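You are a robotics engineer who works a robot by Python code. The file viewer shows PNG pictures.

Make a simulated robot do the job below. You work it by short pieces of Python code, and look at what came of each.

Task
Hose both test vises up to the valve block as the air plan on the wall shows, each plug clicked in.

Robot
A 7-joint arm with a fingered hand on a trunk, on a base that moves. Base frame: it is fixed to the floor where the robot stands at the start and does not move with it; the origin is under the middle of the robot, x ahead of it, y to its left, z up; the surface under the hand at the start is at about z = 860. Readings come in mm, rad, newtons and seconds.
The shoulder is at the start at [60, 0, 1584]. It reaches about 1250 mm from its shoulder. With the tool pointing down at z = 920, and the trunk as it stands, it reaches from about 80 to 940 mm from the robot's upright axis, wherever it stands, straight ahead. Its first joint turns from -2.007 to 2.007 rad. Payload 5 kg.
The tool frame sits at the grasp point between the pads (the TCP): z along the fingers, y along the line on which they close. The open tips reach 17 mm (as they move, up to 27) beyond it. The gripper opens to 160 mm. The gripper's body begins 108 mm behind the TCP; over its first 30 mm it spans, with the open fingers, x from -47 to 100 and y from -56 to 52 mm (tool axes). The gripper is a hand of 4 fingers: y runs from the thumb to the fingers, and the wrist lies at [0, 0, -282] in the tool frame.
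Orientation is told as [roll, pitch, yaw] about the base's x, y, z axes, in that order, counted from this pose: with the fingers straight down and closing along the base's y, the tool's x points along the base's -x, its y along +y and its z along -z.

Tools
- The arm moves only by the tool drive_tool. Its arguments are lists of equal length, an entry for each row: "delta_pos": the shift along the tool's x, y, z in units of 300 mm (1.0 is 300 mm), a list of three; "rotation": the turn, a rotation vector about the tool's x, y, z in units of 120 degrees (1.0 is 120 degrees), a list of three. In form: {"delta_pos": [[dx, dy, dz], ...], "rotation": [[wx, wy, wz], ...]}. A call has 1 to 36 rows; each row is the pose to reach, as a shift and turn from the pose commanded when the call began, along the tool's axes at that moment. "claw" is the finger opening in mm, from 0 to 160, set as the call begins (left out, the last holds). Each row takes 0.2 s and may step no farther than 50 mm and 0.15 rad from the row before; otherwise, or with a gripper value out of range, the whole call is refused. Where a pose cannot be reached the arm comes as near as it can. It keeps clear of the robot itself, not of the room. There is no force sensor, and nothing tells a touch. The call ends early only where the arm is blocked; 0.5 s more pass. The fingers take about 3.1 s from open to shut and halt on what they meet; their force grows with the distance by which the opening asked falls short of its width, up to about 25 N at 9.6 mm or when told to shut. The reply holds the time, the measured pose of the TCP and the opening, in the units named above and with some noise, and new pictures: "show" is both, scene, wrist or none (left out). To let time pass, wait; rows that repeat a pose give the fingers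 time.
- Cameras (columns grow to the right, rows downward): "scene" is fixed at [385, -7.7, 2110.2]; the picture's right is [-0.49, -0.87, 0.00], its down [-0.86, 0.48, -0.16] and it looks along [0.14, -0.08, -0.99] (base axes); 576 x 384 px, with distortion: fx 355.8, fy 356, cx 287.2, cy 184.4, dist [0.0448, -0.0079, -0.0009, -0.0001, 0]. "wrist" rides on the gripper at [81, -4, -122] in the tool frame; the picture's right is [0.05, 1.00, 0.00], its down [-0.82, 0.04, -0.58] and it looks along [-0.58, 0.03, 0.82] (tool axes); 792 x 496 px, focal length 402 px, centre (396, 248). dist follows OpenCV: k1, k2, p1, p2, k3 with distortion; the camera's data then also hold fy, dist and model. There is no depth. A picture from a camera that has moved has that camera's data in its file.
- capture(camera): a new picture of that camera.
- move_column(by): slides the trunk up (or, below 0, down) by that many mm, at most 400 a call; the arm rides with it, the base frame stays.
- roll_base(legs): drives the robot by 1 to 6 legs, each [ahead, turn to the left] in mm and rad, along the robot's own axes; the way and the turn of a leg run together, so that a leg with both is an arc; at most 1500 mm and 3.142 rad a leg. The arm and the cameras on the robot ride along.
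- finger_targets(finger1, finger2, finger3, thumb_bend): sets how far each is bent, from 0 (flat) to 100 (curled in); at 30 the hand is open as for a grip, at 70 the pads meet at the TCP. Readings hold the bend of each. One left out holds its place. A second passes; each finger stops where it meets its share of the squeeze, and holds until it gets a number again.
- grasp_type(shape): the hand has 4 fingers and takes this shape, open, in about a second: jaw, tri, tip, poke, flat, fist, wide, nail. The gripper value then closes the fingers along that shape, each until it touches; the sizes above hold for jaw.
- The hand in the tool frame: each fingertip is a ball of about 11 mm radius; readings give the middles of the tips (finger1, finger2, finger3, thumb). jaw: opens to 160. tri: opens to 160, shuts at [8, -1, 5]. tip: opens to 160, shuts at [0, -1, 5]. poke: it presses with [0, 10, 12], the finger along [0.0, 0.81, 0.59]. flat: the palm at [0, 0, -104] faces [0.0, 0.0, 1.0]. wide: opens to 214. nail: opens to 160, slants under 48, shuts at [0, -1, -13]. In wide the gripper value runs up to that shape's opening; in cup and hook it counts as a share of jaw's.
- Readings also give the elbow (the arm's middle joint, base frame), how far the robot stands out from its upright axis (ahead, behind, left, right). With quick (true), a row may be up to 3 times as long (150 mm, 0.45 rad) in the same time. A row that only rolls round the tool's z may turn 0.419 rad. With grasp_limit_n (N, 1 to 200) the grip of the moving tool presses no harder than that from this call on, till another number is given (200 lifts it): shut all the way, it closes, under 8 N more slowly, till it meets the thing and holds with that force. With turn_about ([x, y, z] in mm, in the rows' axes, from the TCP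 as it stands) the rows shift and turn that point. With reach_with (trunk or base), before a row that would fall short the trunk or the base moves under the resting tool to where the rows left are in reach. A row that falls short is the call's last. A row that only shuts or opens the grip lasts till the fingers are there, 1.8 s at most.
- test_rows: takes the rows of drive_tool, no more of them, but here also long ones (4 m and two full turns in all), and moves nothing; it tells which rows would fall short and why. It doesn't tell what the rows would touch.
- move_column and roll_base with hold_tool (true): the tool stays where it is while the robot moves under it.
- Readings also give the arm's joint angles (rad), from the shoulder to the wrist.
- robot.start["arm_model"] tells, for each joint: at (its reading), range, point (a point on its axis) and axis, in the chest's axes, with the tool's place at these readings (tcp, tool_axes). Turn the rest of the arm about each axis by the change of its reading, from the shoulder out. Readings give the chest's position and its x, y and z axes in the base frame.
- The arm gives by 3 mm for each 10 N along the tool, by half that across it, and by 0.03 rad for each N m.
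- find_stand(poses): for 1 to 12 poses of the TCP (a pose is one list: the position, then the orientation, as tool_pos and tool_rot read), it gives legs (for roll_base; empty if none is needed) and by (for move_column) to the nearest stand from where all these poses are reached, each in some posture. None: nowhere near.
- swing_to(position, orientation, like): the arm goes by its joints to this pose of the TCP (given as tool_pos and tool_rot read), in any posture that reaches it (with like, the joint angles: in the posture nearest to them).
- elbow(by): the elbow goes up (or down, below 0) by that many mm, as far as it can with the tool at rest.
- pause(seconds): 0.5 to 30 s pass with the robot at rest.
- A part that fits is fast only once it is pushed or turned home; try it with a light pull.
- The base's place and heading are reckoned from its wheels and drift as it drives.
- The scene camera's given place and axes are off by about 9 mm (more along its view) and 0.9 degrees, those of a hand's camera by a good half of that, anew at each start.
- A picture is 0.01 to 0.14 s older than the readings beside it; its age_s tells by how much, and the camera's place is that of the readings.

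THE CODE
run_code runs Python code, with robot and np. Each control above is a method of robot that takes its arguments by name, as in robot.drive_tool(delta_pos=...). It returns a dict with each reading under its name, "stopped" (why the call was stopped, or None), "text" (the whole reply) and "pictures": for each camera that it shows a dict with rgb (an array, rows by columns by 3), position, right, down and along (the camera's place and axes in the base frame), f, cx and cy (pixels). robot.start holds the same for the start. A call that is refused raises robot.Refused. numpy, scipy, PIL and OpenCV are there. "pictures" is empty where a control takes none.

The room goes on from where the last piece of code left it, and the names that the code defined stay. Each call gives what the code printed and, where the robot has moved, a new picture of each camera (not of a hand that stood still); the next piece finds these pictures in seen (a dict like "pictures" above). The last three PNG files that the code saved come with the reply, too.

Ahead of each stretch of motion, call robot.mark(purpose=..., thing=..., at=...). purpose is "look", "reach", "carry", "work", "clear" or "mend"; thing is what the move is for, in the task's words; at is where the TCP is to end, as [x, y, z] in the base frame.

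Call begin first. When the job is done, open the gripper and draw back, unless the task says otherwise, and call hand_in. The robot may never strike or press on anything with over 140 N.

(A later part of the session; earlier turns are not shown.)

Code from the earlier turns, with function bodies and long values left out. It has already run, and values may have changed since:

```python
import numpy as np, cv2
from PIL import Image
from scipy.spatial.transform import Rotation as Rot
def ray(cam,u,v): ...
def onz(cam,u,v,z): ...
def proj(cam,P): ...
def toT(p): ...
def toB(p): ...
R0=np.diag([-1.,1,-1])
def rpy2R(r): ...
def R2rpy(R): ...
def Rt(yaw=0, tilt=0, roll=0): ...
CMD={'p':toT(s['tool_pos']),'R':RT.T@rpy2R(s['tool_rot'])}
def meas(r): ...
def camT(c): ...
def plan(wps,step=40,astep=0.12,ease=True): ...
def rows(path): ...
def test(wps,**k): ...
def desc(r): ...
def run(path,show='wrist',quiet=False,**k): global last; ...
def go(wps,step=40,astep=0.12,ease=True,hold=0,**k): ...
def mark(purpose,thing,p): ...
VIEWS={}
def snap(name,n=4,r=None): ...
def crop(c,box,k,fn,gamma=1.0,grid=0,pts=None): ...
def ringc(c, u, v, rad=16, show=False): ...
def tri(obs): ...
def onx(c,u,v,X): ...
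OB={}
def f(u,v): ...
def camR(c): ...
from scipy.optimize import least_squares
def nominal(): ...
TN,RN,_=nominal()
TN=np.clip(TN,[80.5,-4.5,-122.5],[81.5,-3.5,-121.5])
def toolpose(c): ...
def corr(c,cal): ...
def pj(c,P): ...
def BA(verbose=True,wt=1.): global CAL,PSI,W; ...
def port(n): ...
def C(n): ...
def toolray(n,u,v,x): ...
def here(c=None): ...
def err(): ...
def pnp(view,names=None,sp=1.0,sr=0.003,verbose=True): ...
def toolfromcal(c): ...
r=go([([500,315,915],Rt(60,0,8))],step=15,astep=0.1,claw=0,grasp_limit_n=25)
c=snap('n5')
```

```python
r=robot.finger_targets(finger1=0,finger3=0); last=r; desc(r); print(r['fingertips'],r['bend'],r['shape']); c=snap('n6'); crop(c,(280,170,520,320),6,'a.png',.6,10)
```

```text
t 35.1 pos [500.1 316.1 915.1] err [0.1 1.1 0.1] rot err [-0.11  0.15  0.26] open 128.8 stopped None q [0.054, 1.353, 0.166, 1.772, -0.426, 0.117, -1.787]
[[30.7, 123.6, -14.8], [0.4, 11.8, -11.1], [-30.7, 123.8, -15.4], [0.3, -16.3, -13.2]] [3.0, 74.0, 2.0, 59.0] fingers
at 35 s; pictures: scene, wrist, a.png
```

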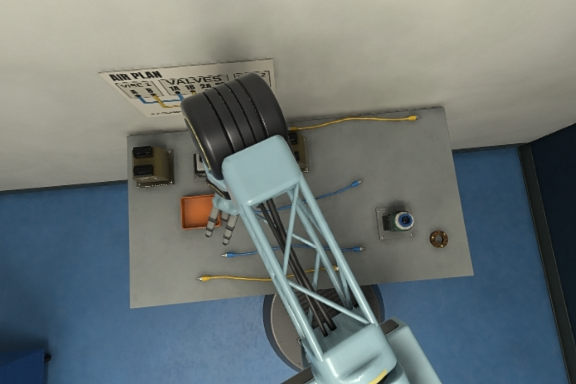

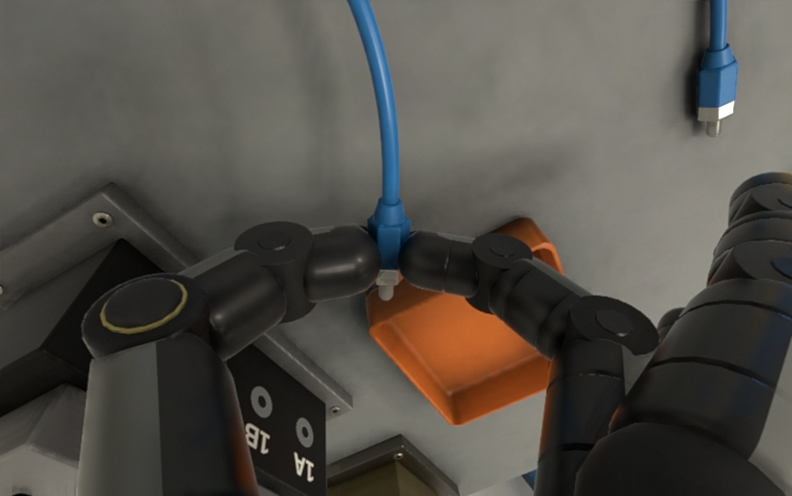

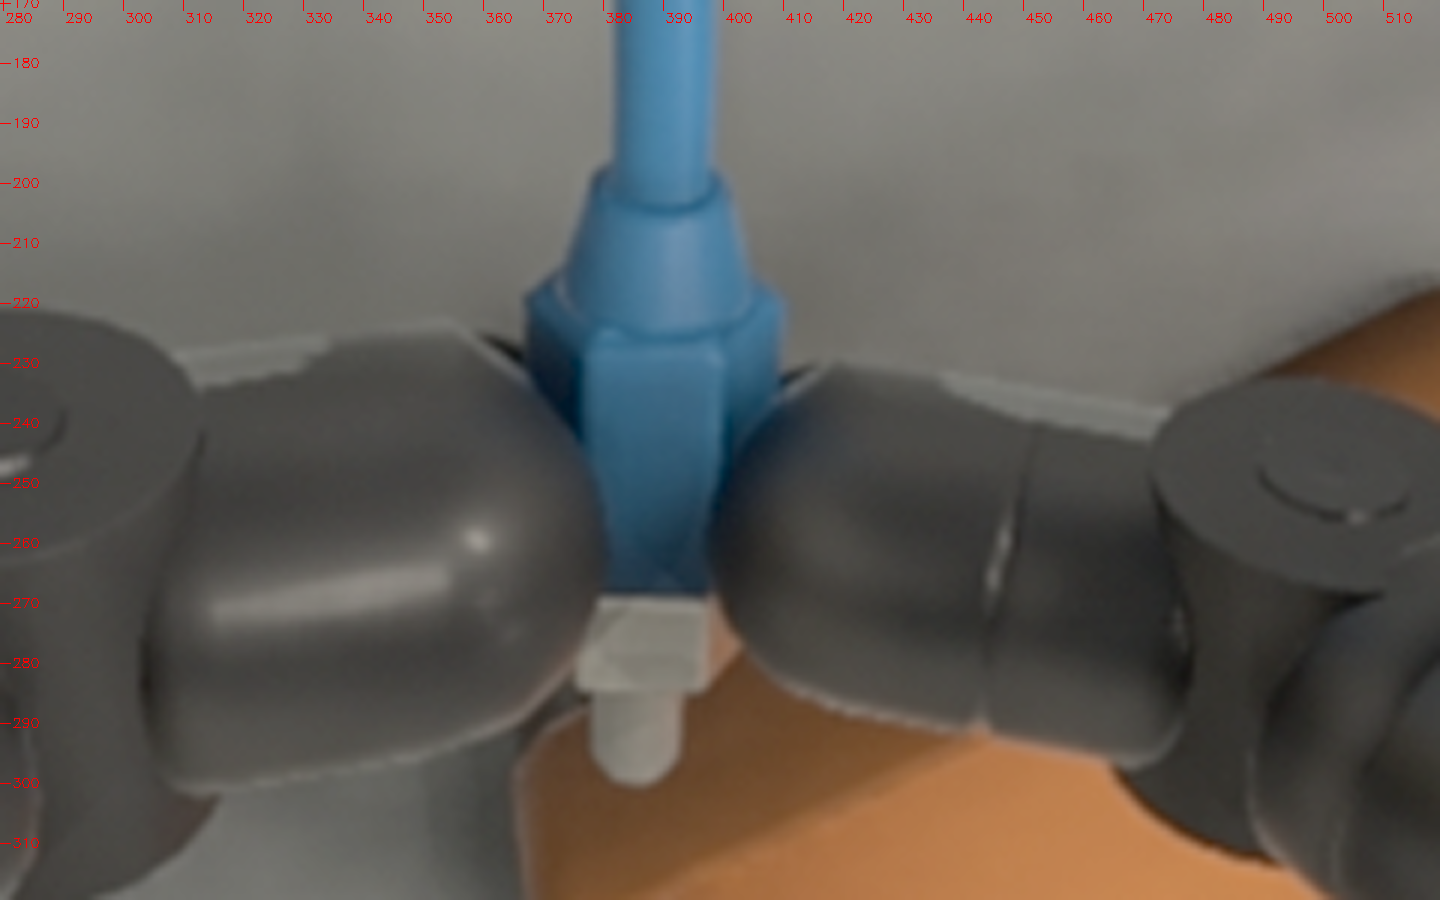

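```python
from scipy.ndimage import map_coordinates, gaussian_filter
DIM=dict(a=8.1,lb=18.7,ls=27.2,ln=39.0,rn=3.1,rc=4.3,lc=7.5,rb=6.6)
def tcam(c=None):
    # calibrated camera in the tool frame
    Rn=RN@Rot.from_rotvec(CAL[3:6]).as_matrix(); d={'position':TN+RN@CAL[:3],'f':401.7,'cx':396.,'cy':248.}
    d['right'],d['down'],d['along']=Rn.T; return d
def plugR(x): return Rot.from_euler('xyz',x[3:6],degrees=True).as_matrix()   # plug frame: x to nose, z up
def plug_pts(x,D,cam,base):
    # returns list of (3D point, 3D tangent, tag); x[:3] = rear centre of hex
    R=base@plugR(x); o=np.array(x[:3]); out=[]; a=D['a']
    cl=R.T@(cam['position']-o)
    V=[np.array([0,a*np.cos(k*np.pi/3),a*np.sin(k*np.pi/3)]) for k in range(7)]
    N=[np.array([0,np.cos((k+.5)*np.pi/3),np.sin((k+.5)*np.pi/3)]) for k in range(6)]
    vis=[(cl-V[k])@N[k]>0.12*np.linalg.norm(cl) for k in range(6)]
    ex=np.array([1.,0,0])
    for k in range(6):
        if vis[k] or vis[k-1]:
            sil=not(vis[k] and vis[k-1])
            for t in np.linspace(1.5,D['ls']-1.5,14): out.append((V[k]+ex*t,ex,'sil' if sil else 'ridge'))
        if vis[k]:
            for t in np.linspace(.15,.85,5):
                q=V[k]*(1-t)+V[k+1]*t; tg=V[k+1]-V[k]
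                out.append((q+ex*D['lb'],tg,'bm'))
                if abs(q[1])>0.3*a or abs(q[2])<.5*a: out.append((q+ex*D['ls'],tg,'sh'))
                else: out.append((q+ex*D['ls'],tg,'sh'))
    cr=cl*[0,1,1]; cr/=np.linalg.norm(cr); sd=np.cross(ex,cr)
    cen=ex*(D['ln']-D['rn']); vd=cl-cen; vd/=np.linalg.norm(vd); up=np.cross(vd,sd); up*=np.sign(up[0])
    for an in np.radians(np.linspace(-90,90,13)):
        out.append((cen+D['rn']*(np.cos(an)*up+np.sin(an)*sd),-np.sin(an)*up+np.cos(an)*sd,'tip'))
    for sg in(-1,1):
        for t in (1,2): out.append((cen-ex*t+sg*sd*D['rn'],ex,'nose'))
        for t in np.linspace(.45,.9,5): out.append((-ex*D['lc']*t+sg*sd*(D['rb']*(1-t)+D['rc']*t),-ex*D['lc']+sg*sd*(D['rc']-D['rb']),'cone'))
    return np.array([o+R@p for p,_,_ in out]),np.array([R@t for _,t,_ in out]),[g for _,_,g in out]
def edges(img,uv,nr,rng):
    t=np.arange(-rng,rng+.01,.25); U=uv[:,None,:]+nr[:,None,:]*t[None,:,None]
    tg=np.stack([-nr[:,1],nr[:,0]],1); pr=0
    for o in(-.8,0,.8):
        Uo=U+o*tg[:,None,:]; pr=pr+np.stack([map_coordinates(img[...,k],[Uo[...,1],Uo[...,0]],order=3,mode='nearest') for k in range(3)],-1)/3
    gmag=np.linalg.norm(np.gradient(pr,axis=1),axis=2)*4
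    gw=gmag*np.exp(-(t/(rng*1.3))**2)[None]
    i=np.clip(gw.argmax(1),2,len(t)-3); idx=i[:,None]+np.arange(-2,3)[None]; w=np.take_along_axis(gmag,idx,1)**4
    return (t[idx]*w).sum(1)/(w.sum(1)+1e-9),gmag[np.arange(len(i)),i]
def fitplug(rgb,cam,x0,base,prior,occl=(),free=(),fn=None,box=None,rngs=(4,2.5,1.5,1.5),D0=None):
    D=dict(D0 or DIM); x=np.array(x0,float); xi=x.copy(); H,Wd=rgb.shape[:2]
    uv0=pj(cam,x[:3]); bx=[max(int(uv0[0])-130,0),max(int(uv0[1])-130,0)]
    img=gaussian_filter(rgb[bx[1]:bx[1]+260,bx[0]:bx[0]+260].astype(float),(.4,.4,0))
    for rng in rngs:
        Pp,T,tags=plug_pts(x,D,cam,base); uv=pj(cam,Pp); tg=pj(cam,Pp+T*.01)-uv; tg/=np.linalg.norm(tg,axis=1)[:,None]; nr=np.stack([-tg[:,1],tg[:,0]],1)
        off,mag=edges(img,uv-bx,nr,rng); tgt=uv+nr*off[:,None]
        ok=mag>2.0
        for cu,cv,cr in occl: ok&=np.hypot(uv[:,0]-cu,uv[:,1]-cv)>cr
        w=ok*np.clip(mag/8,.3,1)*np.array([{'ridge':.6,'cone':.5}.get(g,1) for g in tags]); n0=len(tags)
        def res(z):
            d=dict(D); d.update(zip(free,z[6:])); Q=plug_pts(z[:6],d,cam,base)[0]
            e=((pj(cam,Q)-tgt)*nr).sum(1)*w/.4 if len(Q)==n0 else np.ones(n0)*3
            return np.r_[e,(z[:6]-xi)/prior]
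        sol=least_squares(res,np.r_[x,[D[k] for k in free]],loss='soft_l1',diff_step=None); x=sol.x[:6]; D.update(zip(free,sol.x[6:]))
    sd=np.sqrt(np.diag(np.linalg.inv(sol.jac.T@sol.jac)))
    if fn:
        Pp=plug_pts(x,D,cam,base)[0]; uv=pj(cam,Pp); m=uv.mean(0); k=9; x0_,y0_=max(int(m[0])-65,0),max(int(m[1])-60,0)
        im=crop({'rgb':rgb},(x0_,y0_,x0_+130,y0_+120),k,fn,.6,10)
        for q,o_ in zip(uv,ok if len(ok)==len(uv) else np.ones(len(uv))): cv2.circle(im,(int((q[0]-x0_+.5)*k),int((q[1]-y0_+.5)*k)),2,(255,0,255) if o_ else (0,255,0),-1)
        Image.fromarray(im).save(fn)
    return x,D,sd
c=C('n2'); base=Rot.from_euler('z',90.8,degrees=True).as_matrix()
q=onz(c,387.3,227.5,866.5)
x,D,sd=fitplug(c['rgb'],c,[*q,0,0,0],base,np.array([5,5,.01,.01,.01,5]),free=['a','lb','ls','ln','rn','rc','rb'],fn='a.png'); print(x.round(2),{k:round(v,2) for k,v in D.items()},sd.round(2))
c=C('n1'); q=onz(c,382,183,866.5)
x,D,sd=fitplug(c['rgb'],c,[*q,0,0,0],base,np.array([5,5,.01,.01,.01,5]),free=['a','lb','ls','ln','rn','rc','rb'],fn='b.png'); print(x.round(2),{k:round(v,2) for k,v in D.items()},sd.round(2))
```

```text
[ 4.987e+02  2.866e+02  8.665e+02 -0.000e+00  0.000e+00  2.900e-01] {'a': np.float64(8.21), 'lb': np.float64(18.1), 'ls': np.float64(25.76), 'ln': np.float64(40.14), 'rn': np.float64(1.81), 'rc': np.float64(4.21), 'lc': 7.5, 'rb': np.float64(6.49)} [0.1  5.01 0.01 0.01 0.01 0.15 0.03 5.01 5.01 5.01 0.14 1.68 1.72]
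[ 4.9851e+02  2.8821e+02  8.6650e+02 -0.0000e+00  0.0000e+00  4.5000e-01] {'a': np.float64(8.02), 'lb': np.float64(18.41), 'ls': np.float64(25.91), 'ln': np.float64(39.72), 'rn': np.float64(1.93), 'rc': np.float64(3.93), 'lc': 7.5, 'rb': np.float64(6.56)} [0.12 5.01 0.01 0.01 0.01 0.17 0.04 5.01 5.01 5.01 0.14 1.59 1.66]
at 35 s; pictures: a.png, b.png
```

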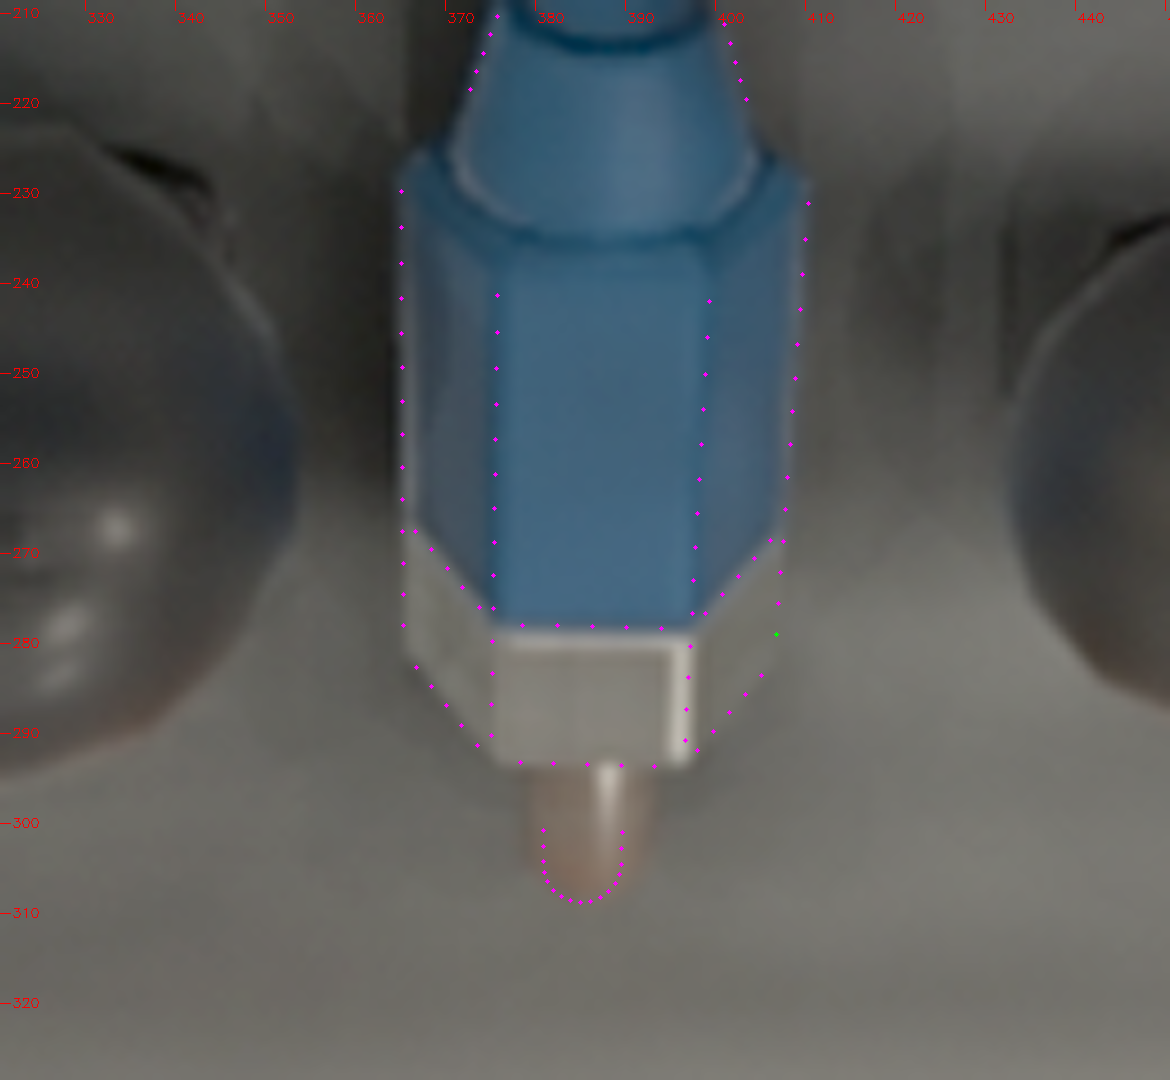

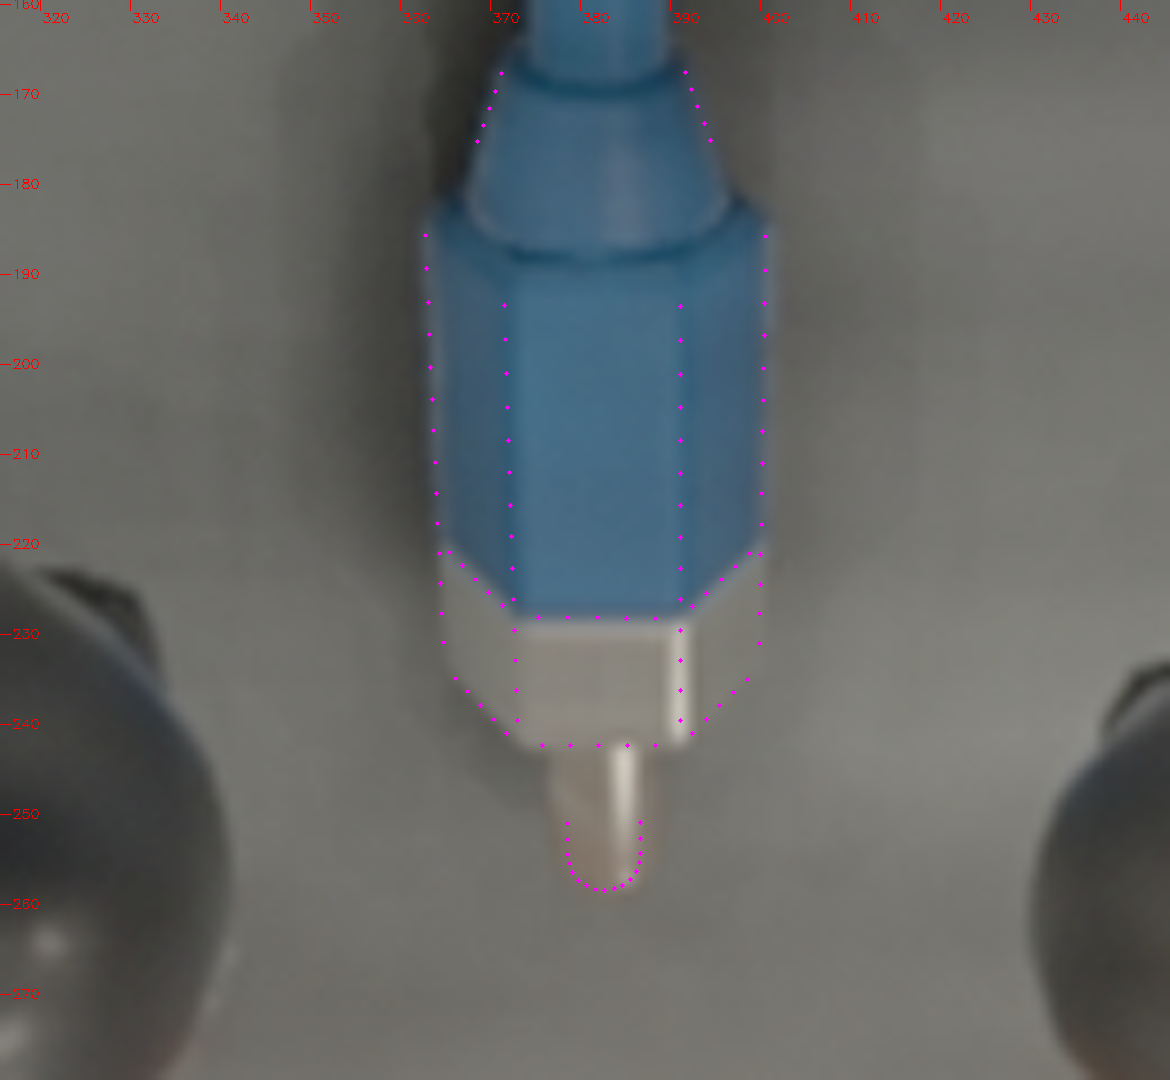

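```python
_pp=plug_pts
def plug_pts(x,D,cam,base):
    Pp,T,tags=_pp(x,D,cam,base); R=base@plugR(x); o=np.array(x[:3]); cl=R.T@(cam['position']-o); a0=np.arctan2(cl[2],cl[1]); P2=[];T2=[];g2=[]
    for s_,rad in((-D['lc'],D['rc2']),(0,D['rb2'])):
        for an in a0+np.radians(np.linspace(-35,35,7)):
            P2.append(o+R@np.array([s_,rad*np.cos(an),rad*np.sin(an)])); T2.append(R@np.array([0,-np.sin(an),np.cos(an)])); g2.append('dark')
    return np.r_[Pp,P2],np.r_[T,T2],tags+g2
def valleys(img,uv,nr,rng):
    t=np.arange(-rng-2,rng+2.01,.25); U=uv[:,None,:]+nr[:,None,:]*t[None,:,None]; g=img.sum(2)
    pr=map_coordinates(g,[U[...,1],U[...,0]],order=3,mode='nearest'); v=(pr[:,:-16]+pr[:,16:])/2-pr[:,8:-8]; t=t[8:-8]
    i=np.clip(v.argmax(1),2,len(t)-3); idx=i[:,None]+np.arange(-2,3)[None]; w=np.clip(np.take_along_axis(v,idx,1),0,None)**4
    return (t[idx]*w).sum(1)/(w.sum(1)+1e-9),v[np.arange(len(i)),i]/2
def fitplug(rgb,cam,x0,base,prior,occl=(),free=(),fn=None,rngs=(4,2.5,1.5,1.25),D0=None,skip=()):
    D=dict(D0 or DIM); x=np.array(x0,float); xi=x.copy()
    uv0=pj(cam,x[:3]); bx=[max(int(uv0[0])-130,0),max(int(uv0[1])-130,0)]
    img=gaussian_filter(rgb[bx[1]:bx[1]+260,bx[0]:bx[0]+260].astype(float),(.4,.4,0))
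    for rng in rngs:
        Pp,T,tags=plug_pts(x,D,cam,base); uv=pj(cam,Pp); tg=pj(cam,Pp+T*.01)-uv; tg/=np.linalg.norm(tg,axis=1)[:,None]; nr=np.stack([-tg[:,1],tg[:,0]],1)
        off,mag=edges(img,uv-bx,nr,rng); dk=np.array([g=='dark' for g in tags]); o2,m2=valleys(img,uv[dk]-bx,nr[dk],rng); off[dk]=o2; mag[dk]=m2
        tgt=uv+nr*off[:,None]; ok=(mag>2.0)&np.array([g not in skip for g in tags])
        for cu,cv,cr in occl: ok&=np.hypot(uv[:,0]-cu,uv[:,1]-cv)>cr
        w=ok*np.clip(mag/8,.3,1)*np.array([{'ridge':.5,'cone':.5,'tip':.6,'nose':.6}.get(g,1) for g in tags]); n0=len(tags)
        def res(z):
            d=dict(D); d.update(zip(free,z[6:])); Q=plug_pts(z[:6],d,cam,base)[0]
            e=((pj(cam,Q)-tgt)*nr).sum(1)*w/.4 if len(Q)==n0 else np.ones(n0)*3
            return np.r_[e,(z[:6]-xi)/prior]
        sol=least_squares(res,np.r_[x,[D[k] for k in free]],loss='soft_l1'); x=sol.x[:6]; D.update(zip(free,sol.x[6:]))
    sd=np.sqrt(np.diag(np.linalg.pinv(sol.jac.T@sol.jac)))
    if fn:
        Pp=plug_pts(x,D,cam,base)[0]; uv=pj(cam,Pp); m=uv.mean(0); k=7; x0_,y0_=max(int(m[0])-65,0),max(int(m[1])-65,0)
        im=crop({'rgb':rgb},(x0_,y0_,x0_+130,y0_+130),k,fn,.6,10)
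        for q,o_ in zip(uv,ok if len(ok)==len(uv) else np.ones(len(uv))): cv2.circle(im,(int((q[0]-x0_+.5)*k),int((q[1]-y0_+.5)*k)),2,(255,0,255) if o_ else (0,255,0),-1)
        Image.fromarray(im).save(fn)
    return x,D,sd
DIM=dict(a=8.1,lb=18.3,ls=25.9,ln=39.3,rn=3.0,rc=4.1,lc=7.5,rb=6.5,rc2=4.0,rb2=6.6)
np.set_printoptions(suppress=True,linewidth=160)
Ds=[]
for n,uv,fn in [('n2',(387.3,227.5),'a.png'),('n1',(382,183),None)]:
    c=C(n); q=onz(c,*uv,866.5)
    x,D,sd=fitplug(c['rgb'],c,[*q,0,0,0],base,np.array([5,5,.01,.01,.01,5]),free=['a','lb','ls','ln','lc'],fn=fn); print(x.round(2),{k:round(float(v),2) for k,v in D.items()},sd.round(2)); Ds.append(D)
```

```text
[498.81 286.07 866.5   -0.     0.     0.83] {'a': 8.25, 'lb': 18.59, 'ls': 26.21, 'ln': 39.78, 'rn': 3.0, 'rc': 4.1, 'lc': 7.4, 'rb': 6.5, 'rc2': 4.0, 'rb2': 6.6} [0.04 0.08 0.01 0.01 0.01 0.16 0.03 0.15 0.12 0.24 0.1 ]
[498.57 287.7  866.5   -0.     0.     0.84] {'a': 8.05, 'lb': 18.89, 'ls': 26.44, 'ln': 39.66, 'rn': 3.0, 'rc': 4.1, 'lc': 7.13, 'rb': 6.5, 'rc2': 4.0, 'rb2': 6.6} [0.05 0.08 0.01 0.01 0.01 0.18 0.04 0.12 0.13 0.2  0.11]
at 35 s; pictures: a.png
```

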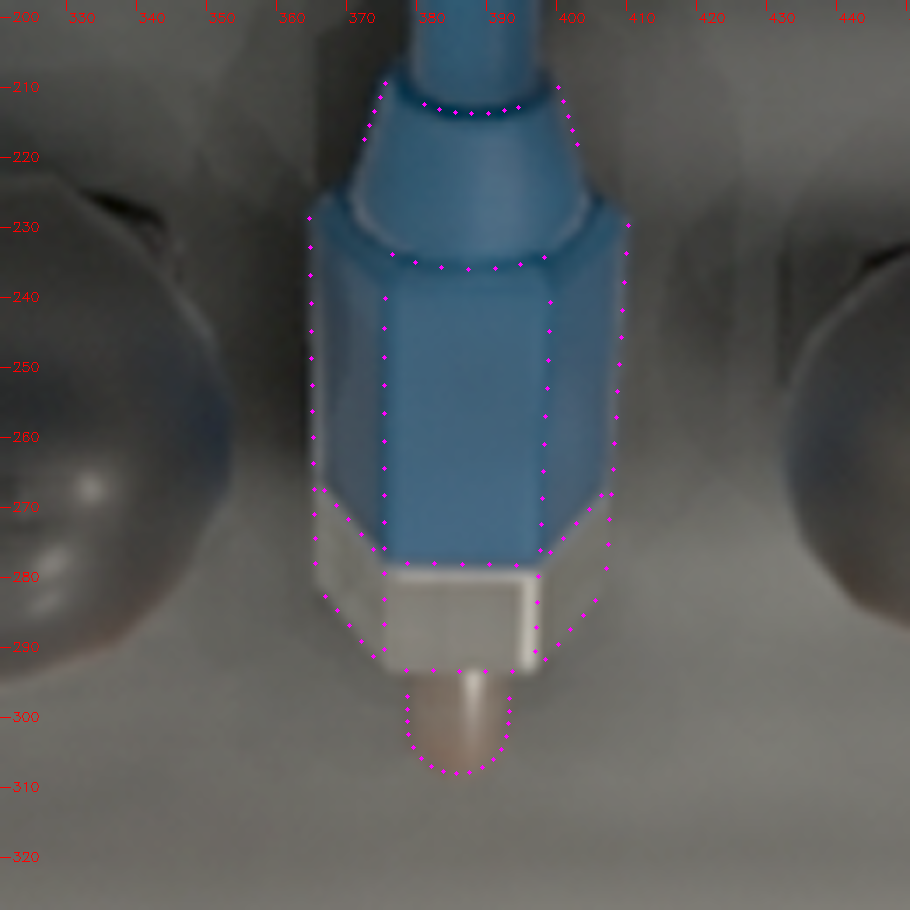

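```python
DIM.update(a=8.17,lb=18.7,ls=26.3,ln=39.7,lc=7.3)
def inhand(view,x0=(10.5,-2.5,-3,0,0,0),fn='a.png',rngs=(5,3,1.5,1.25)):
    c=VIEWS[view]; tc=tcam(); tp=pj(tc,c['tips']); occ=[(*tp[1],33),(*tp[3],38)]
    x,D,sd=fitplug(c['rgb'],tc,x0,R0,np.array([4,3,4,10,6,6]),occl=occ,fn=fn,rngs=rngs)
    Rp=R0@plugR(x); tip=x[:3]+Rp[:,0]*DIM['ln']; print(view,'rear',x[:3].round(2),'roll,pitch,yaw',x[3:].round(1),'sd',sd.round(2),'tip',tip.round(2)); return x
xh=inhand('n6'); inhand('n5',fn=None); inhand('n4',fn=None); inhand('n3',(10.5,-3,-7,0,0,0),fn='b.png')
```

```text
n6 rear [11.96 -1.96 -1.78] roll,pitch,yaw [-1.  -2.3  0.1] sd [0.5  0.06 0.74 1.09 0.49 0.16] tip [-27.71  -1.91  -3.37]
n5 rear [12.46 -1.93 -2.54] roll,pitch,yaw [-0.5 -1.9  0. ] sd [0.49 0.06 0.72 1.09 0.47 0.16] tip [-27.22  -1.93  -3.87]
n4 rear [10.87 -2.15 -0.5 ] roll,pitch,yaw [ 1.  -2.2 -0.1] sd [0.53 0.06 0.78 1.21 0.52 0.18] tip [-28.8   -2.21  -2.01]
n3 rear [12.44 -2.6  -7.34] roll,pitch,yaw [-0.7 -0.1  0.5] sd [0.51 0.06 0.73 0.96 0.47 0.18] tip [-27.26  -2.25  -7.4 ]
at 35 s; pictures: a.png, b.png
```

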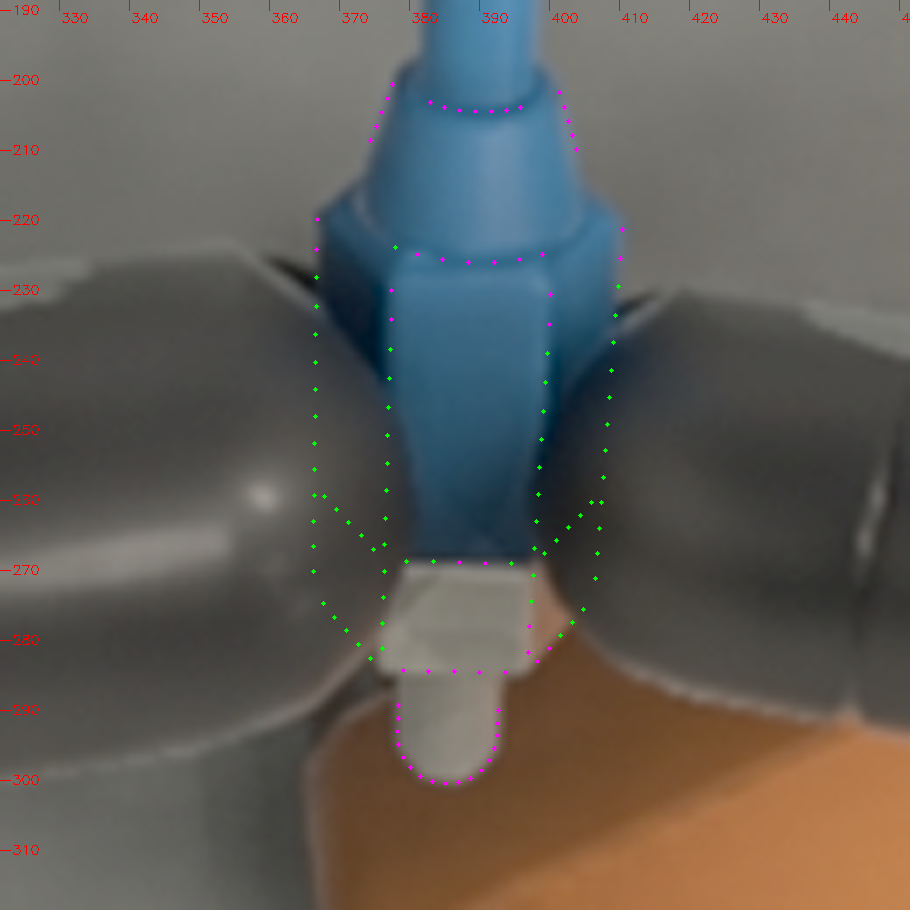

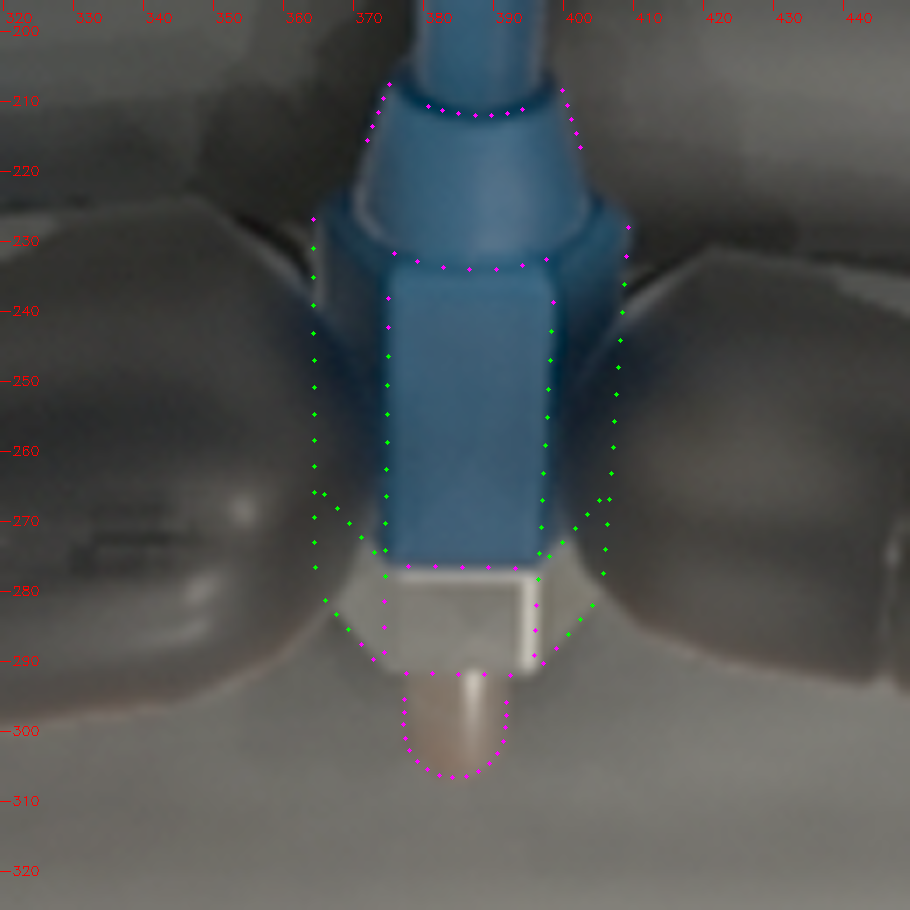

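```python
c=C('p2')
bs=[onz(c,*uv,939) for uv in [(277,277.5),(366,286),(396,290),(477,298)]]; print(np.round(bs,1))
print([onx(c,*uv,bs[0][0]).round(1) for uv in [(273,309),(363,316),(396.5,320),(477,326.5)]])
c=C('p1'); print([onx(c,*uv,617.5).round(1) for uv in [(416.5,284),(392,309),(289,307),(270.5,278.5),(381,342),(297,339),(381,354)]])
def box(x0,x1,y0,y1,z0,z1): return (np.array([x0,y0,z0],float),np.array([x1,y1,z1],float))
def vise(y): return {'body':box(614.5,715,y-49.5,y+49.5,860,938),'b2':box(614.5,715,y-41,y+41,860,947),'b3':box(614.5,715,y-33,y+33,860,956),'jaw':box(616,712,y-26,y+26,860,990),'plate':box(600,730,y-65,y+65,860,870)}
FIX={'vb':box(614,684,275.4,443.6,860,939),'s2':box(620,680,290,350,860,962),'s1':box(620,680,370,430,860,962),'c2':box(645,682,304,336,860,988),'c1':box(645,682,384,416,860,988),'vp':box(604,694,254,464,860,872),
'table':box(200,800,-450,700,800,859),'wall':box(808,900,-2000,2000,0,3000),'tray':box(443,560,378,510,860,895),'reg':box(345,450,-285,-175,860,1010)}
FIX.update({'V2'+k:v for k,v in vise(117.7).items()}); FIX.update({'V1'+k:v for k,v in vise(602).items()})
def seg(a,b,r0,r1,n=7): return [(np.array(a)*(1-t)+np.array(b)*t,r0*(1-t)+r1*t) for t in np.linspace(0,1,n)]
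def handmodel(op=5,spare=0):
    h=op/2-2; S={}
    S['thumb']=seg((0,-42,-125),(0,-66-.3*h,-50),17,16)+seg((0,-66-.3*h,-50),(0,-44-.8*h,-18),15,13.5)+seg((0,-44-.8*h,-18),(0,-16.3-h,-13.2),13,13)
    S['f2']=seg((0,40,-112),(0,56+.3*h,-52),13,13)+seg((0,56+.3*h,-52),(0,37+.8*h,-18),12.5,12)+seg((0,37+.8*h,-18),(0,11.8+h,-11),11,11)
    for n,x in(('f1',30),('f3',-30)):
        S[n]=seg((x,42,-112),(x,124,-15),13.5,11.5,14) if spare==0 else seg((x,42,-112),(x,76,-58),13.5,13)+seg((x,76,-58),(x,95,4),13,11)
    S['palm']=[(np.array([x,y,z]),12) for x in np.linspace(-36,36,5) for y in np.linspace(-45,42,7) for z in(-117,-135,-155)]
    S['cam']=[(np.array([x,y,z]),12) for x in(72,92) for y in(-18,12) for z in(-120,-142)]
    S['wrist']=seg((0,0,-190),(0,0,-300),48,58)
    return S
def clear(p,R,op=5,spare=0,top=4,skip=()):
    out=[]; Rp=Rot.from_euler('z',-PSI).as_matrix(); o=np.array([612,340,0])
    for n,sp in handmodel(op,spare).items():
        X=(np.array([q for q,_ in sp])@R.T+p-o)@Rp.T+o; rr=np.array([q for _,q in sp])
        for k,(lo,hi) in FIX.items():
            if k in skip: continue
            d=np.linalg.norm(np.maximum(np.maximum(lo-X,X-hi),0),axis=1)-rr; out.append((round(float(d.min()),1),n,k))
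    return sorted(out)[:top]
def inspose(n,roll,xh,out=0,dy=0,dz=0,pitch=0,yaw=0):
    # tool pose with the plug's shoulder `out` mm before port n's face
    Rw=Rot.from_euler('z',PSI+np.radians(yaw)).as_matrix()@Rot.from_euler('y',pitch,degrees=True).as_matrix()@Rot.from_euler('x',roll,degrees=True).as_matrix()
    Rp=R0@plugR([0,0,0,0,xh[4],xh[5]]); R=Rw@Rp.T; tip=xh[:3]+Rp[:,0]*DIM['ln']
    ax=np.array([np.cos(PSI),np.sin(PSI),0]); T=port(n)+ax*(DIM['ln']-DIM['ls']-out)+[0,dy,dz]
    return T-R@tip,R
W.update(x1=614.5,yV1A=624.4,yV1B=579.6)
xh=np.array([12.2,-1.95,-2.1,0,-2.1,0])
for n in ['2A','2B','1A','1B','V2A','V2B','V1A','V1B']:
    print(n)
    for roll in(0,10,20,28,35,42): print('  ',roll,[q for q in clear(*inspose(n,roll,xh),top=12) if q[1] not in('thumb','f2') or q[2] in('table','vp','V2plate','tray')][:3])
```

```text
[[626.  289.1 939. ]
 [624.  349.8 939. ]
 [625.2 371.6 939. ]
 [623.7 432.3 939. ]]
[array([626. , 290.3, 961.5]), array([626. , 349.3, 960.4]), array([626. , 372.6, 960.9]), array([626. , 431.5, 960. ])]
[array([617.5, 167.7, 938.1]), array([617.5, 151.2, 957. ]), array([617.5,  83.1, 958.2]), array([617.5,  67.6, 938.1]), array([617.5, 144.6, 979.6]), array([617.5,  91.3, 979.4]), array([617.5, 144.9, 987.3])]
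2A
   0 [(-12.4, 'f3', 's1'), (-8.8, 'f3', 'vb'), (-1.0, 'f3', 'c1')]
   10 [(-10.3, 'f3', 's1'), (-0.5, 'f3', 'vb'), (-0.3, 'f3', 'c1')]
   20 [(-2.5, 'f3', 's1'), (0.5, 'f3', 'c1'), (10.3, 'f3', 'vb')]
   28 [(1.4, 'f3', 'c1'), (4.8, 'f3', 's1'), (12.0, 'palm', 'c2')]
   35 [(2.6, 'f3', 'c1'), (7.4, 'thumb', 'vp'), (12.8, 'palm', 'c2')]
   42 [(2.3, 'thumb', 'vp'), (6.0, 'f3', 'c1'), (11.5, 'f3', 'c2')]
2B
   0 [(-12.4, 'f3', 's1'), (-12.0, 'f3', 'vb'), (0.4, 'f3', 'c1')]
   10 [(-12.0, 'f3', 's1'), (-11.5, 'f3', 'vb'), (1.0, 'f3', 'c1')]
   20 [(-11.5, 'f3', 's1'), (1.8, 'f3', 'c1'), (5.5, 'f3', 'c2')]
   28 [(-0.0, 'f3', 's1'), (2.2, 'f3', 'c1'), (5.1, 'f3', 'c2')]
   35 [(2.7, 'f3', 'c1'), (6.1, 'f3', 'c2'), (7.4, 'thumb', 'vp')]
   42 [(2.3, 'thumb', 'vp'), (5.7, 'f3', 'c1'), (8.2, 'f3', 'c2')]
1A
   0 [(-5.2, 'f3', 'V1body'), (3.3, 'f3', 'V1b2'), (11.3, 'f3', 'V1b3')]
   10 [(-1.4, 'f3', 'V1body'), (7.1, 'f3', 'V1b2'), (13.7, 'palm', 'c1')]
   20 [(-1.4, 'palm', 'c2'), (11.3, 'palm', 'c1'), (15.3, 'f3', 'V1body')]
   28 [(-7.1, 'palm', 'c2'), (9.9, 'palm', 's2'), (11.7, 'palm', 'c1')]
   35 [(-7.8, 'palm', 'c2'), (-1.7, 'palm', 's2'), (7.4, 'thumb', 'vp')]
   42 [(-12.0, 'palm', 's2'), (-7.8, 'palm', 'c2'), (2.3, 'thumb', 'vp')]
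1B
   0 [(11.7, 'f3', 'c1'), (13.6, 'f1', 'tray'), (15.5, 'f3', 's1')]
   10 [(7.1, 'f3', 'c1'), (8.8, 'palm', 'c2'), (14.8, 'f3', 's1')]
   20 [(-2.3, 'palm', 'c2'), (5.6, 'f3', 'c1'), (16.2, 'f3', 's1')]
   28 [(-6.0, 'palm', 'c2'), (5.3, 'f3', 'c1'), (10.0, 'palm', 's2')]
   35 [(-7.1, 'palm', 'c2'), (2.3, 'palm', 's2'), (6.2, 'f3', 'c1')]
   42 [(-7.1, 'palm', 'c2'), (-2.1, 'palm', 's2'), (2.3, 'thumb', 'vp')]
V2A
   0 [(-2.0, 'f3', 'vb'), (12.6, 'f3', 's2'), (15.3, 'palm', 'V2jaw')]
   10 [(1.9, 'f3', 'vb'), (8.6, 'palm', 'V2jaw'), (16.5, 'f3', 's2')]
   20 [(4.1, 'palm', 'V2jaw'), (14.3, 'f3', 'V2jaw'), (16.8, 'f3', 'vb')]
   28 [(3.0, 'palm', 'V2jaw'), (9.7, 'f3', 'V2jaw'), (14.5, 'thumb', 'V2plate')]
   35 [(4.0, 'palm', 'V2jaw'), (7.0, 'f3', 'V2jaw'), (9.0, 'thumb', 'V2plate')]
   42 [(3.8, 'thumb', 'V2plate'), (5.4, 'f3', 'V2jaw'), (6.3, 'palm', 'V2jaw')]
V2B
   0 [(-2.0, 'f3', 'V2jaw'), (14.7, 'f3', 'V2body'), (15.1, 'f3', 'V2b3')]
   10 [(-5.8, 'f3', 'V2jaw'), (16.2, 'f3', 'V2b3'), (16.2, 'palm', 'V2jaw')]
   20 [(-5.9, 'f3', 'V2jaw'), (18.8, 'f3', 'V2b3'), (19.4, 'palm', 'V2jaw')]
   28 [(-6.4, 'f3', 'V2jaw'), (14.5, 'thumb', 'V2plate'), (22.8, 'f3', 'V2b3')]
   35 [(-4.0, 'f3', 'V2jaw'), (9.1, 'thumb', 'V2plate'), (20.0, 'thumb', 'table')]
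   42 [(0.1, 'f3', 'V2jaw'), (3.8, 'thumb', 'V2plate'), (14.8, 'thumb', 'table')]
V1A
   0 [(15.3, 'palm', 'V1jaw'), (32.7, 'f3', 'V1jaw')]
   10 [(8.6, 'palm', 'V1jaw'), (21.9, 'f3', 'V1jaw')]
   20 [(4.1, 'palm', 'V1jaw'), (14.4, 'f3', 'V1jaw'), (31.7, 'thumb', 'table')]
   28 [(2.9, 'palm', 'V1jaw'), (9.8, 'f3', 'V1jaw'), (25.5, 'thumb', 'table')]
   35 [(4.0, 'palm', 'V1jaw'), (7.0, 'f3', 'V1jaw'), (20.0, 'thumb', 'table')]
   42 [(5.5, 'f3', 'V1jaw'), (6.1, 'palm', 'V1jaw'), (14.8, 'thumb', 'table')]
V1B
   0 [(-2.0, 'f3', 'V1jaw'), (14.7, 'f3', 'V1body'), (15.1, 'f3', 'V1b3')]
   10 [(-5.8, 'f3', 'V1jaw'), (16.2, 'f3', 'V1b3'), (16.2, 'palm', 'V1jaw')]
   20 [(-5.9, 'f3', 'V1jaw'), (18.8, 'f3', 'V1b3'), (19.4, 'palm', 'V1jaw')]
   28 [(-6.4, 'f3', 'V1jaw'), (22.8, 'f3', 'V1b3'), (24.3, 'palm', 'V1jaw')]
   35 [(-4.0, 'f3', 'V1jaw'), (20.0, 'thumb', 'table'), (27.5, 'f3', 'V1b3')]
   42 [(0.1, 'f3', 'V1jaw'), (14.8, 'thumb', 'table'), (18.6, 'palm', 's1')]
at 35 s; pictures: none, as the robot has not moved
```

```python
FIX.update(s2=box(625,684,289,350,860,961),s1=box(625,684,371,432,860,961),c2=box(650,684,304,336,860,988),c1=box(650,684,385,417,860,988))
def checkpath(wps,op=5,spare=0,skip=('table',),**k):
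    worst={}
    for p,R in plan(wps,step=10,astep=.04,ease=False):
        for d,a,b in clear(p,R,op,spare,top=6,skip=skip):
            worst[(a,b)]=min(worst.get((a,b),99),d)
    print('clearance',sorted((d,k) for k,d in worst.items())[:5])
pp,RR=inspose('2A',30,xh,out=24)
wp=[([535,335,915],Rt(22,0,22)),(pp,RR)]
checkpath(wp); print(test(wp),pp)
mark('carry','blue hose plug to port 2A',pp)
r=go(wp,step=25,astep=0.11); print(r['fingertips'],r['bend']); err(); c=snap('i1'); crop(c,(270,170,510,420),5,'b.png',.6,10); xi=inhand('i1',xh)
```

```text
clearance [(15.1, ('f3', 's1')), (22.3, ('thumb', 'vb')), (23.3, ('thumb', 'vp')), (25.5, ('f2', 'vb')), (27.4, ('f3', 'vb'))]
every row is in reach
fingertips at the last pose, as now bent (base frame): [[678.0, 182.0, 979.0], [668.0, 82.0, 919.0], [734.0, 158.0, 977.0], [658.0, 58.0, 906.0]] [575.8424053  342.22526714 903.10463264]
t 37.8 pos [576.4 342.6 901. ] err [ 0.6  0.3 -2.1] rot err [ 0.01  0.02 -0.31] open 130.6 stopped None q [0.562, 1.566, 0.518, 1.662, -0.164, 0.024, -1.534]
[[29.9, 125.8, -15.6], [0.4, 11.8, -11.1], [-29.7, 124.3, -14.7], [0.3, -16.3, -13.2]] [1.0, 74.0, 2.0, 59.0]
cam-based pos [576.6 341.9 901.1] err [ 0.7 -0.4 -2. ] [ 0.11  0.07 -0.14]
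i1 rear [11.89 -2.   -1.48] roll,pitch,yaw [-0.8 -2.8  0.1] sd [0.52 0.06 0.76 1.07 0.51 0.16] tip [-27.76  -1.93  -3.4 ]
at 38 s; pictures: scene, wrist, b.png, a.png
```

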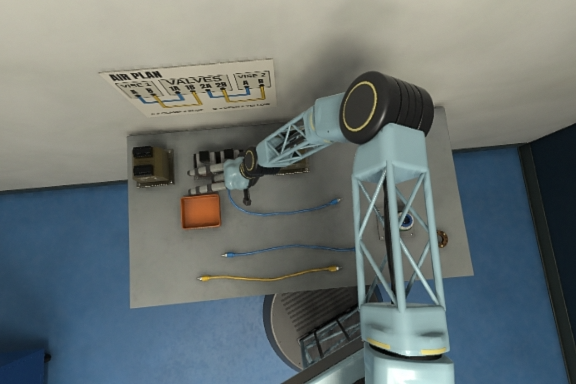

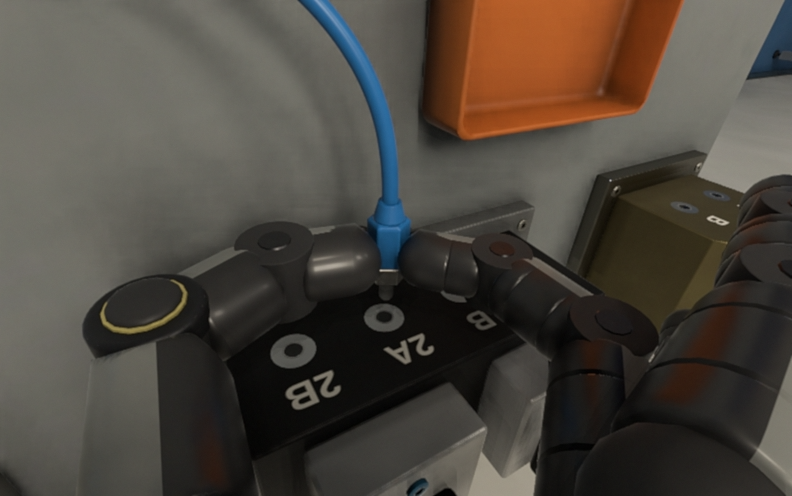

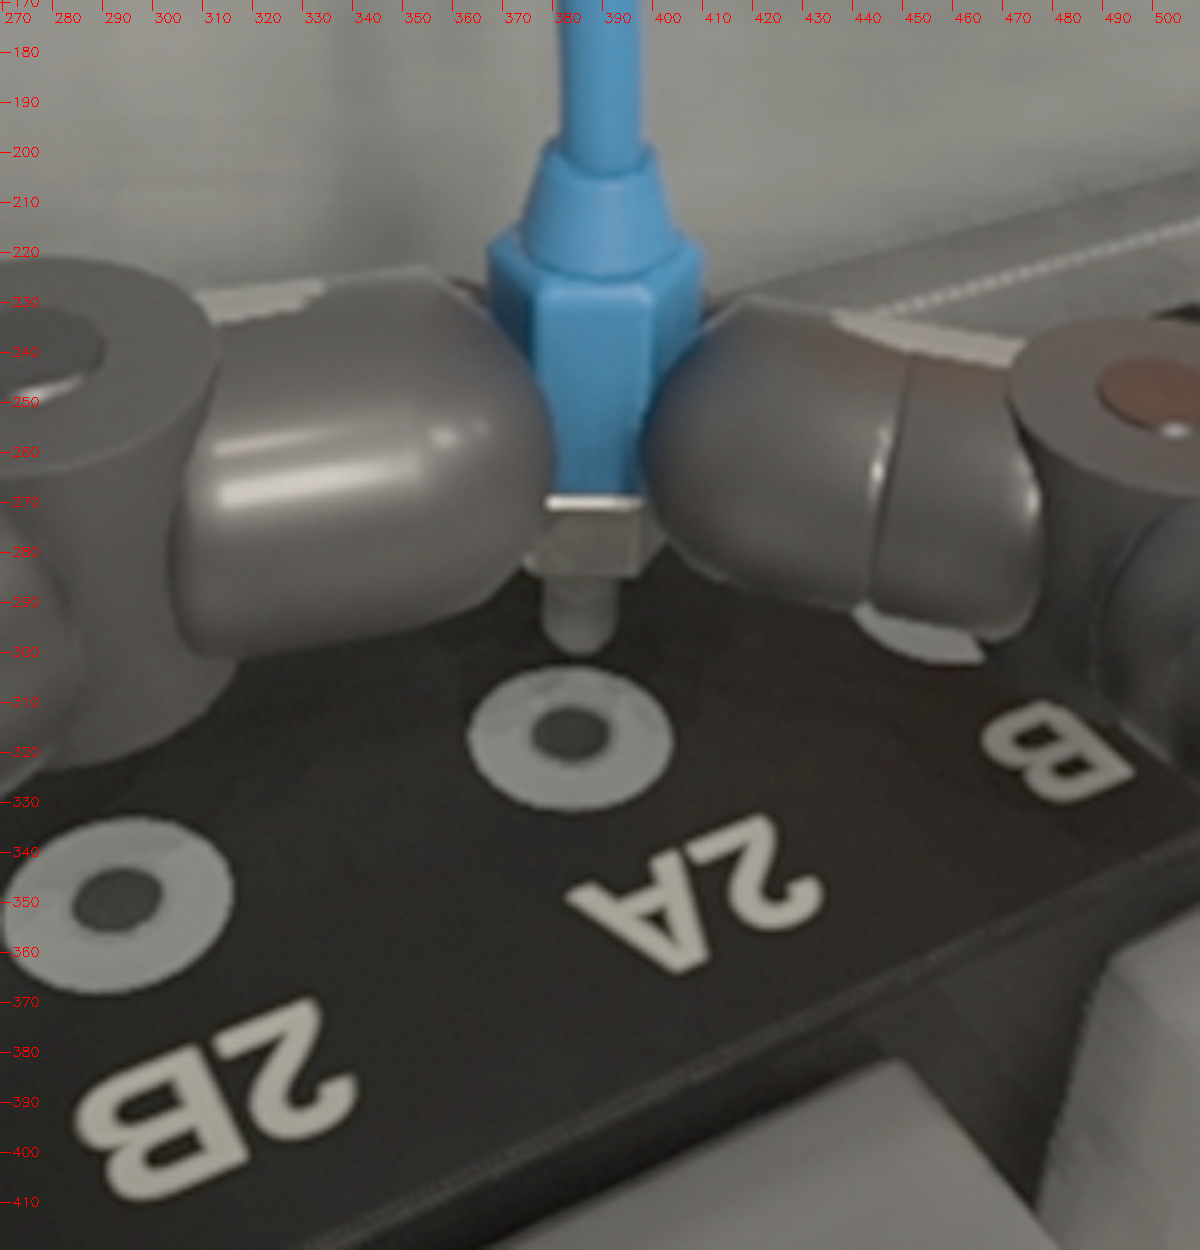

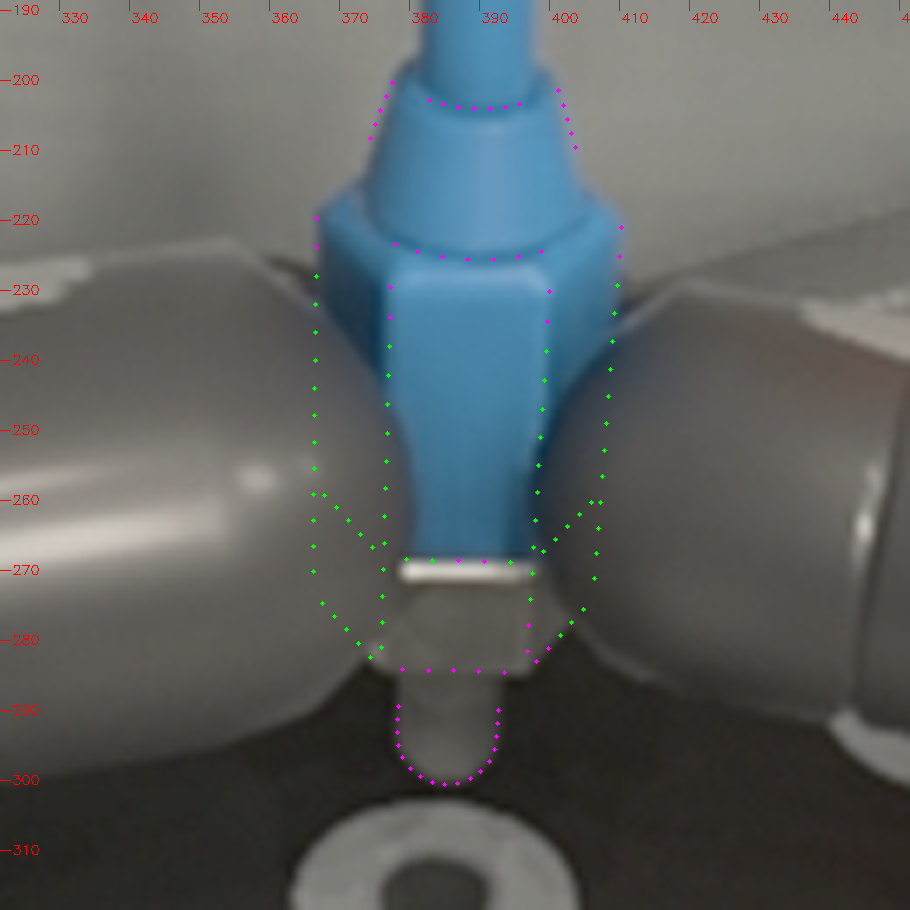

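```python
def ringfit(view,n,cam=None,occl=(),rad=8.8,rngs=(6,3,1.5),minmag=6):
    c=cam or C(view); P0=port(n); ey=np.array([-np.sin(PSI),np.cos(PSI),0]); ez=np.array([0,0,1.]); ex=np.cross(ey,ez)
    img=gaussian_filter(VIEWS[view]['rgb'].astype(float),(.4,.4,0))[...,2]
    an=np.linspace(0,2*np.pi,48,endpoint=False); z=np.array([0,0,rad])
    for rng in rngs:
        dirs=np.outer(np.cos(an),ey)+np.outer(np.sin(an),ez); cen=P0+z[0]*ey+z[1]*ez
        uv=pj(c,cen+z[2]*dirs); tg=pj(c,cen+z[2]*(dirs+.01*np.cross(ex,dirs)))-uv; tg/=np.linalg.norm(tg,axis=1)[:,None]; nr=np.stack([tg[:,1],-tg[:,0]],1)
        nr*=np.sign(((uv-pj(c,cen))*nr).sum(1))[:,None]
        t=np.arange(-rng,rng+.01,.25); U=uv[:,None]+nr[:,None]*t[None,:,None]; pr=map_coordinates(img,[U[...,1],U[...,0]],order=3,mode='nearest')
        gm=-np.gradient(pr,axis=1)*4; i=np.clip(gm.argmax(1),2,len(t)-3); idx=i[:,None]+np.arange(-2,3)[None]; w=np.clip(np.take_along_axis(gm,idx,1),0,None)**4
        off=(t[idx]*w).sum(1)/(w.sum(1)+1e-9); ok=gm.max(1)>max(minmag,.4*np.percentile(gm.max(1),80))
        for cu,cv,cr in occl: ok&=np.hypot(uv[:,0]-cu,uv[:,1]-cv)>cr
        pts=(uv+nr*off[:,None])[ok]; Q=[]
        for u,v in pts:
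            o,d=ray(c,u,v); q=o+d*((P0-o)@ex)/(d@ex)-P0; Q.append([q@ey,q@ez])
        Q=np.array(Q); sol=least_squares(lambda z:np.r_[(np.linalg.norm(Q-z[:2],axis=1)-z[2])/.15,(z[2]-rad)/.3],z,loss='cauchy'); z=sol.x
    cen=P0+z[0]*ey+z[1]*ez
    return pj(c,cen),z,int(ok.sum()),float(np.median(np.abs(sol.fun[:-1]))*.15)
for v,ns in [('p1',['V2A','V2B']),('p2',['1A','1B','2A','2B','V2A']),('g1b',['2B']),('i1',['2A','2B','V1B','V1A']),('g8',['2B']),('n1',['2B']),('n5',['1A','1B'])]:
    for n in ns:
        uv,z,k,e=ringfit(v,n); print(v,n,uv.round(2),z.round(2),k,round(e,2),OB.get((n,v)))
crop(VIEWS['i1'],(400,130,792,330),5,'a.png',.6,10)
```

```text
p1 V2A [378.05 240.5 ] [-0.21  0.2   8.71] 48 0.02 [378.04340363 240.69257736]
p1 V2B [316.83 238.4 ] [-0.15  0.21  8.73] 48 0.03 [316.76534653 238.58269024]
p2 1A [464.33 247.53] [ 0.31 -0.45  8.87] 48 0.02 [464.26694679 247.67131615]
p2 1B [412.18 241.07] [ 0.24 -0.41  8.86] 48 0.02 [412.15284348 241.23372078]
p2 2A [357.58 234.21] [ 0.26 -0.44  8.81] 48 0.02 [357.49254227 234.41864014]
p2 2B [300.32 227.05] [ 0.29 -0.45  8.82] 48 0.02 [300.20640182 227.25770378]
p2 V2A [ 45.04 195.19] [ 0.23 -0.66  8.7 ] 48 0.02 [ 44.76917839 195.36810303]
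g1b 2B [236.06 209.59] [ 0.62 -0.11  8.72] 48 0.03 [235.73048019 209.25921822]
i1 2A [383.68 316.69] [-1.21 -1.58  8.83] 48 0.02 None
i1 2B [293.07 349.87] [-1.49 -1.69  8.8 ] 48 0.02 None
i1 V1B [683.97 206.87] [ 1.87 -1.11  8.7 ] 48 0.04 None
i1 V1A [716.15 195.19] [ 1.74 -0.88  8.69] 48 0.13 None
g8 2B [103.57 248.04] [ 0.29 -0.54  8.75] 48 0.02 None
n1 2B [ 54.85 253.59] [ 1.38 -0.74  8.73] 48 0.01 None
n5 1A [304.73 431.46] [0.74 0.05 8.83] 48 0.04 None
n5 1B [261.57 400.79] [ 0.62 -0.16  8.81] 48 0.03 None
at 38 s; pictures: a.png
```

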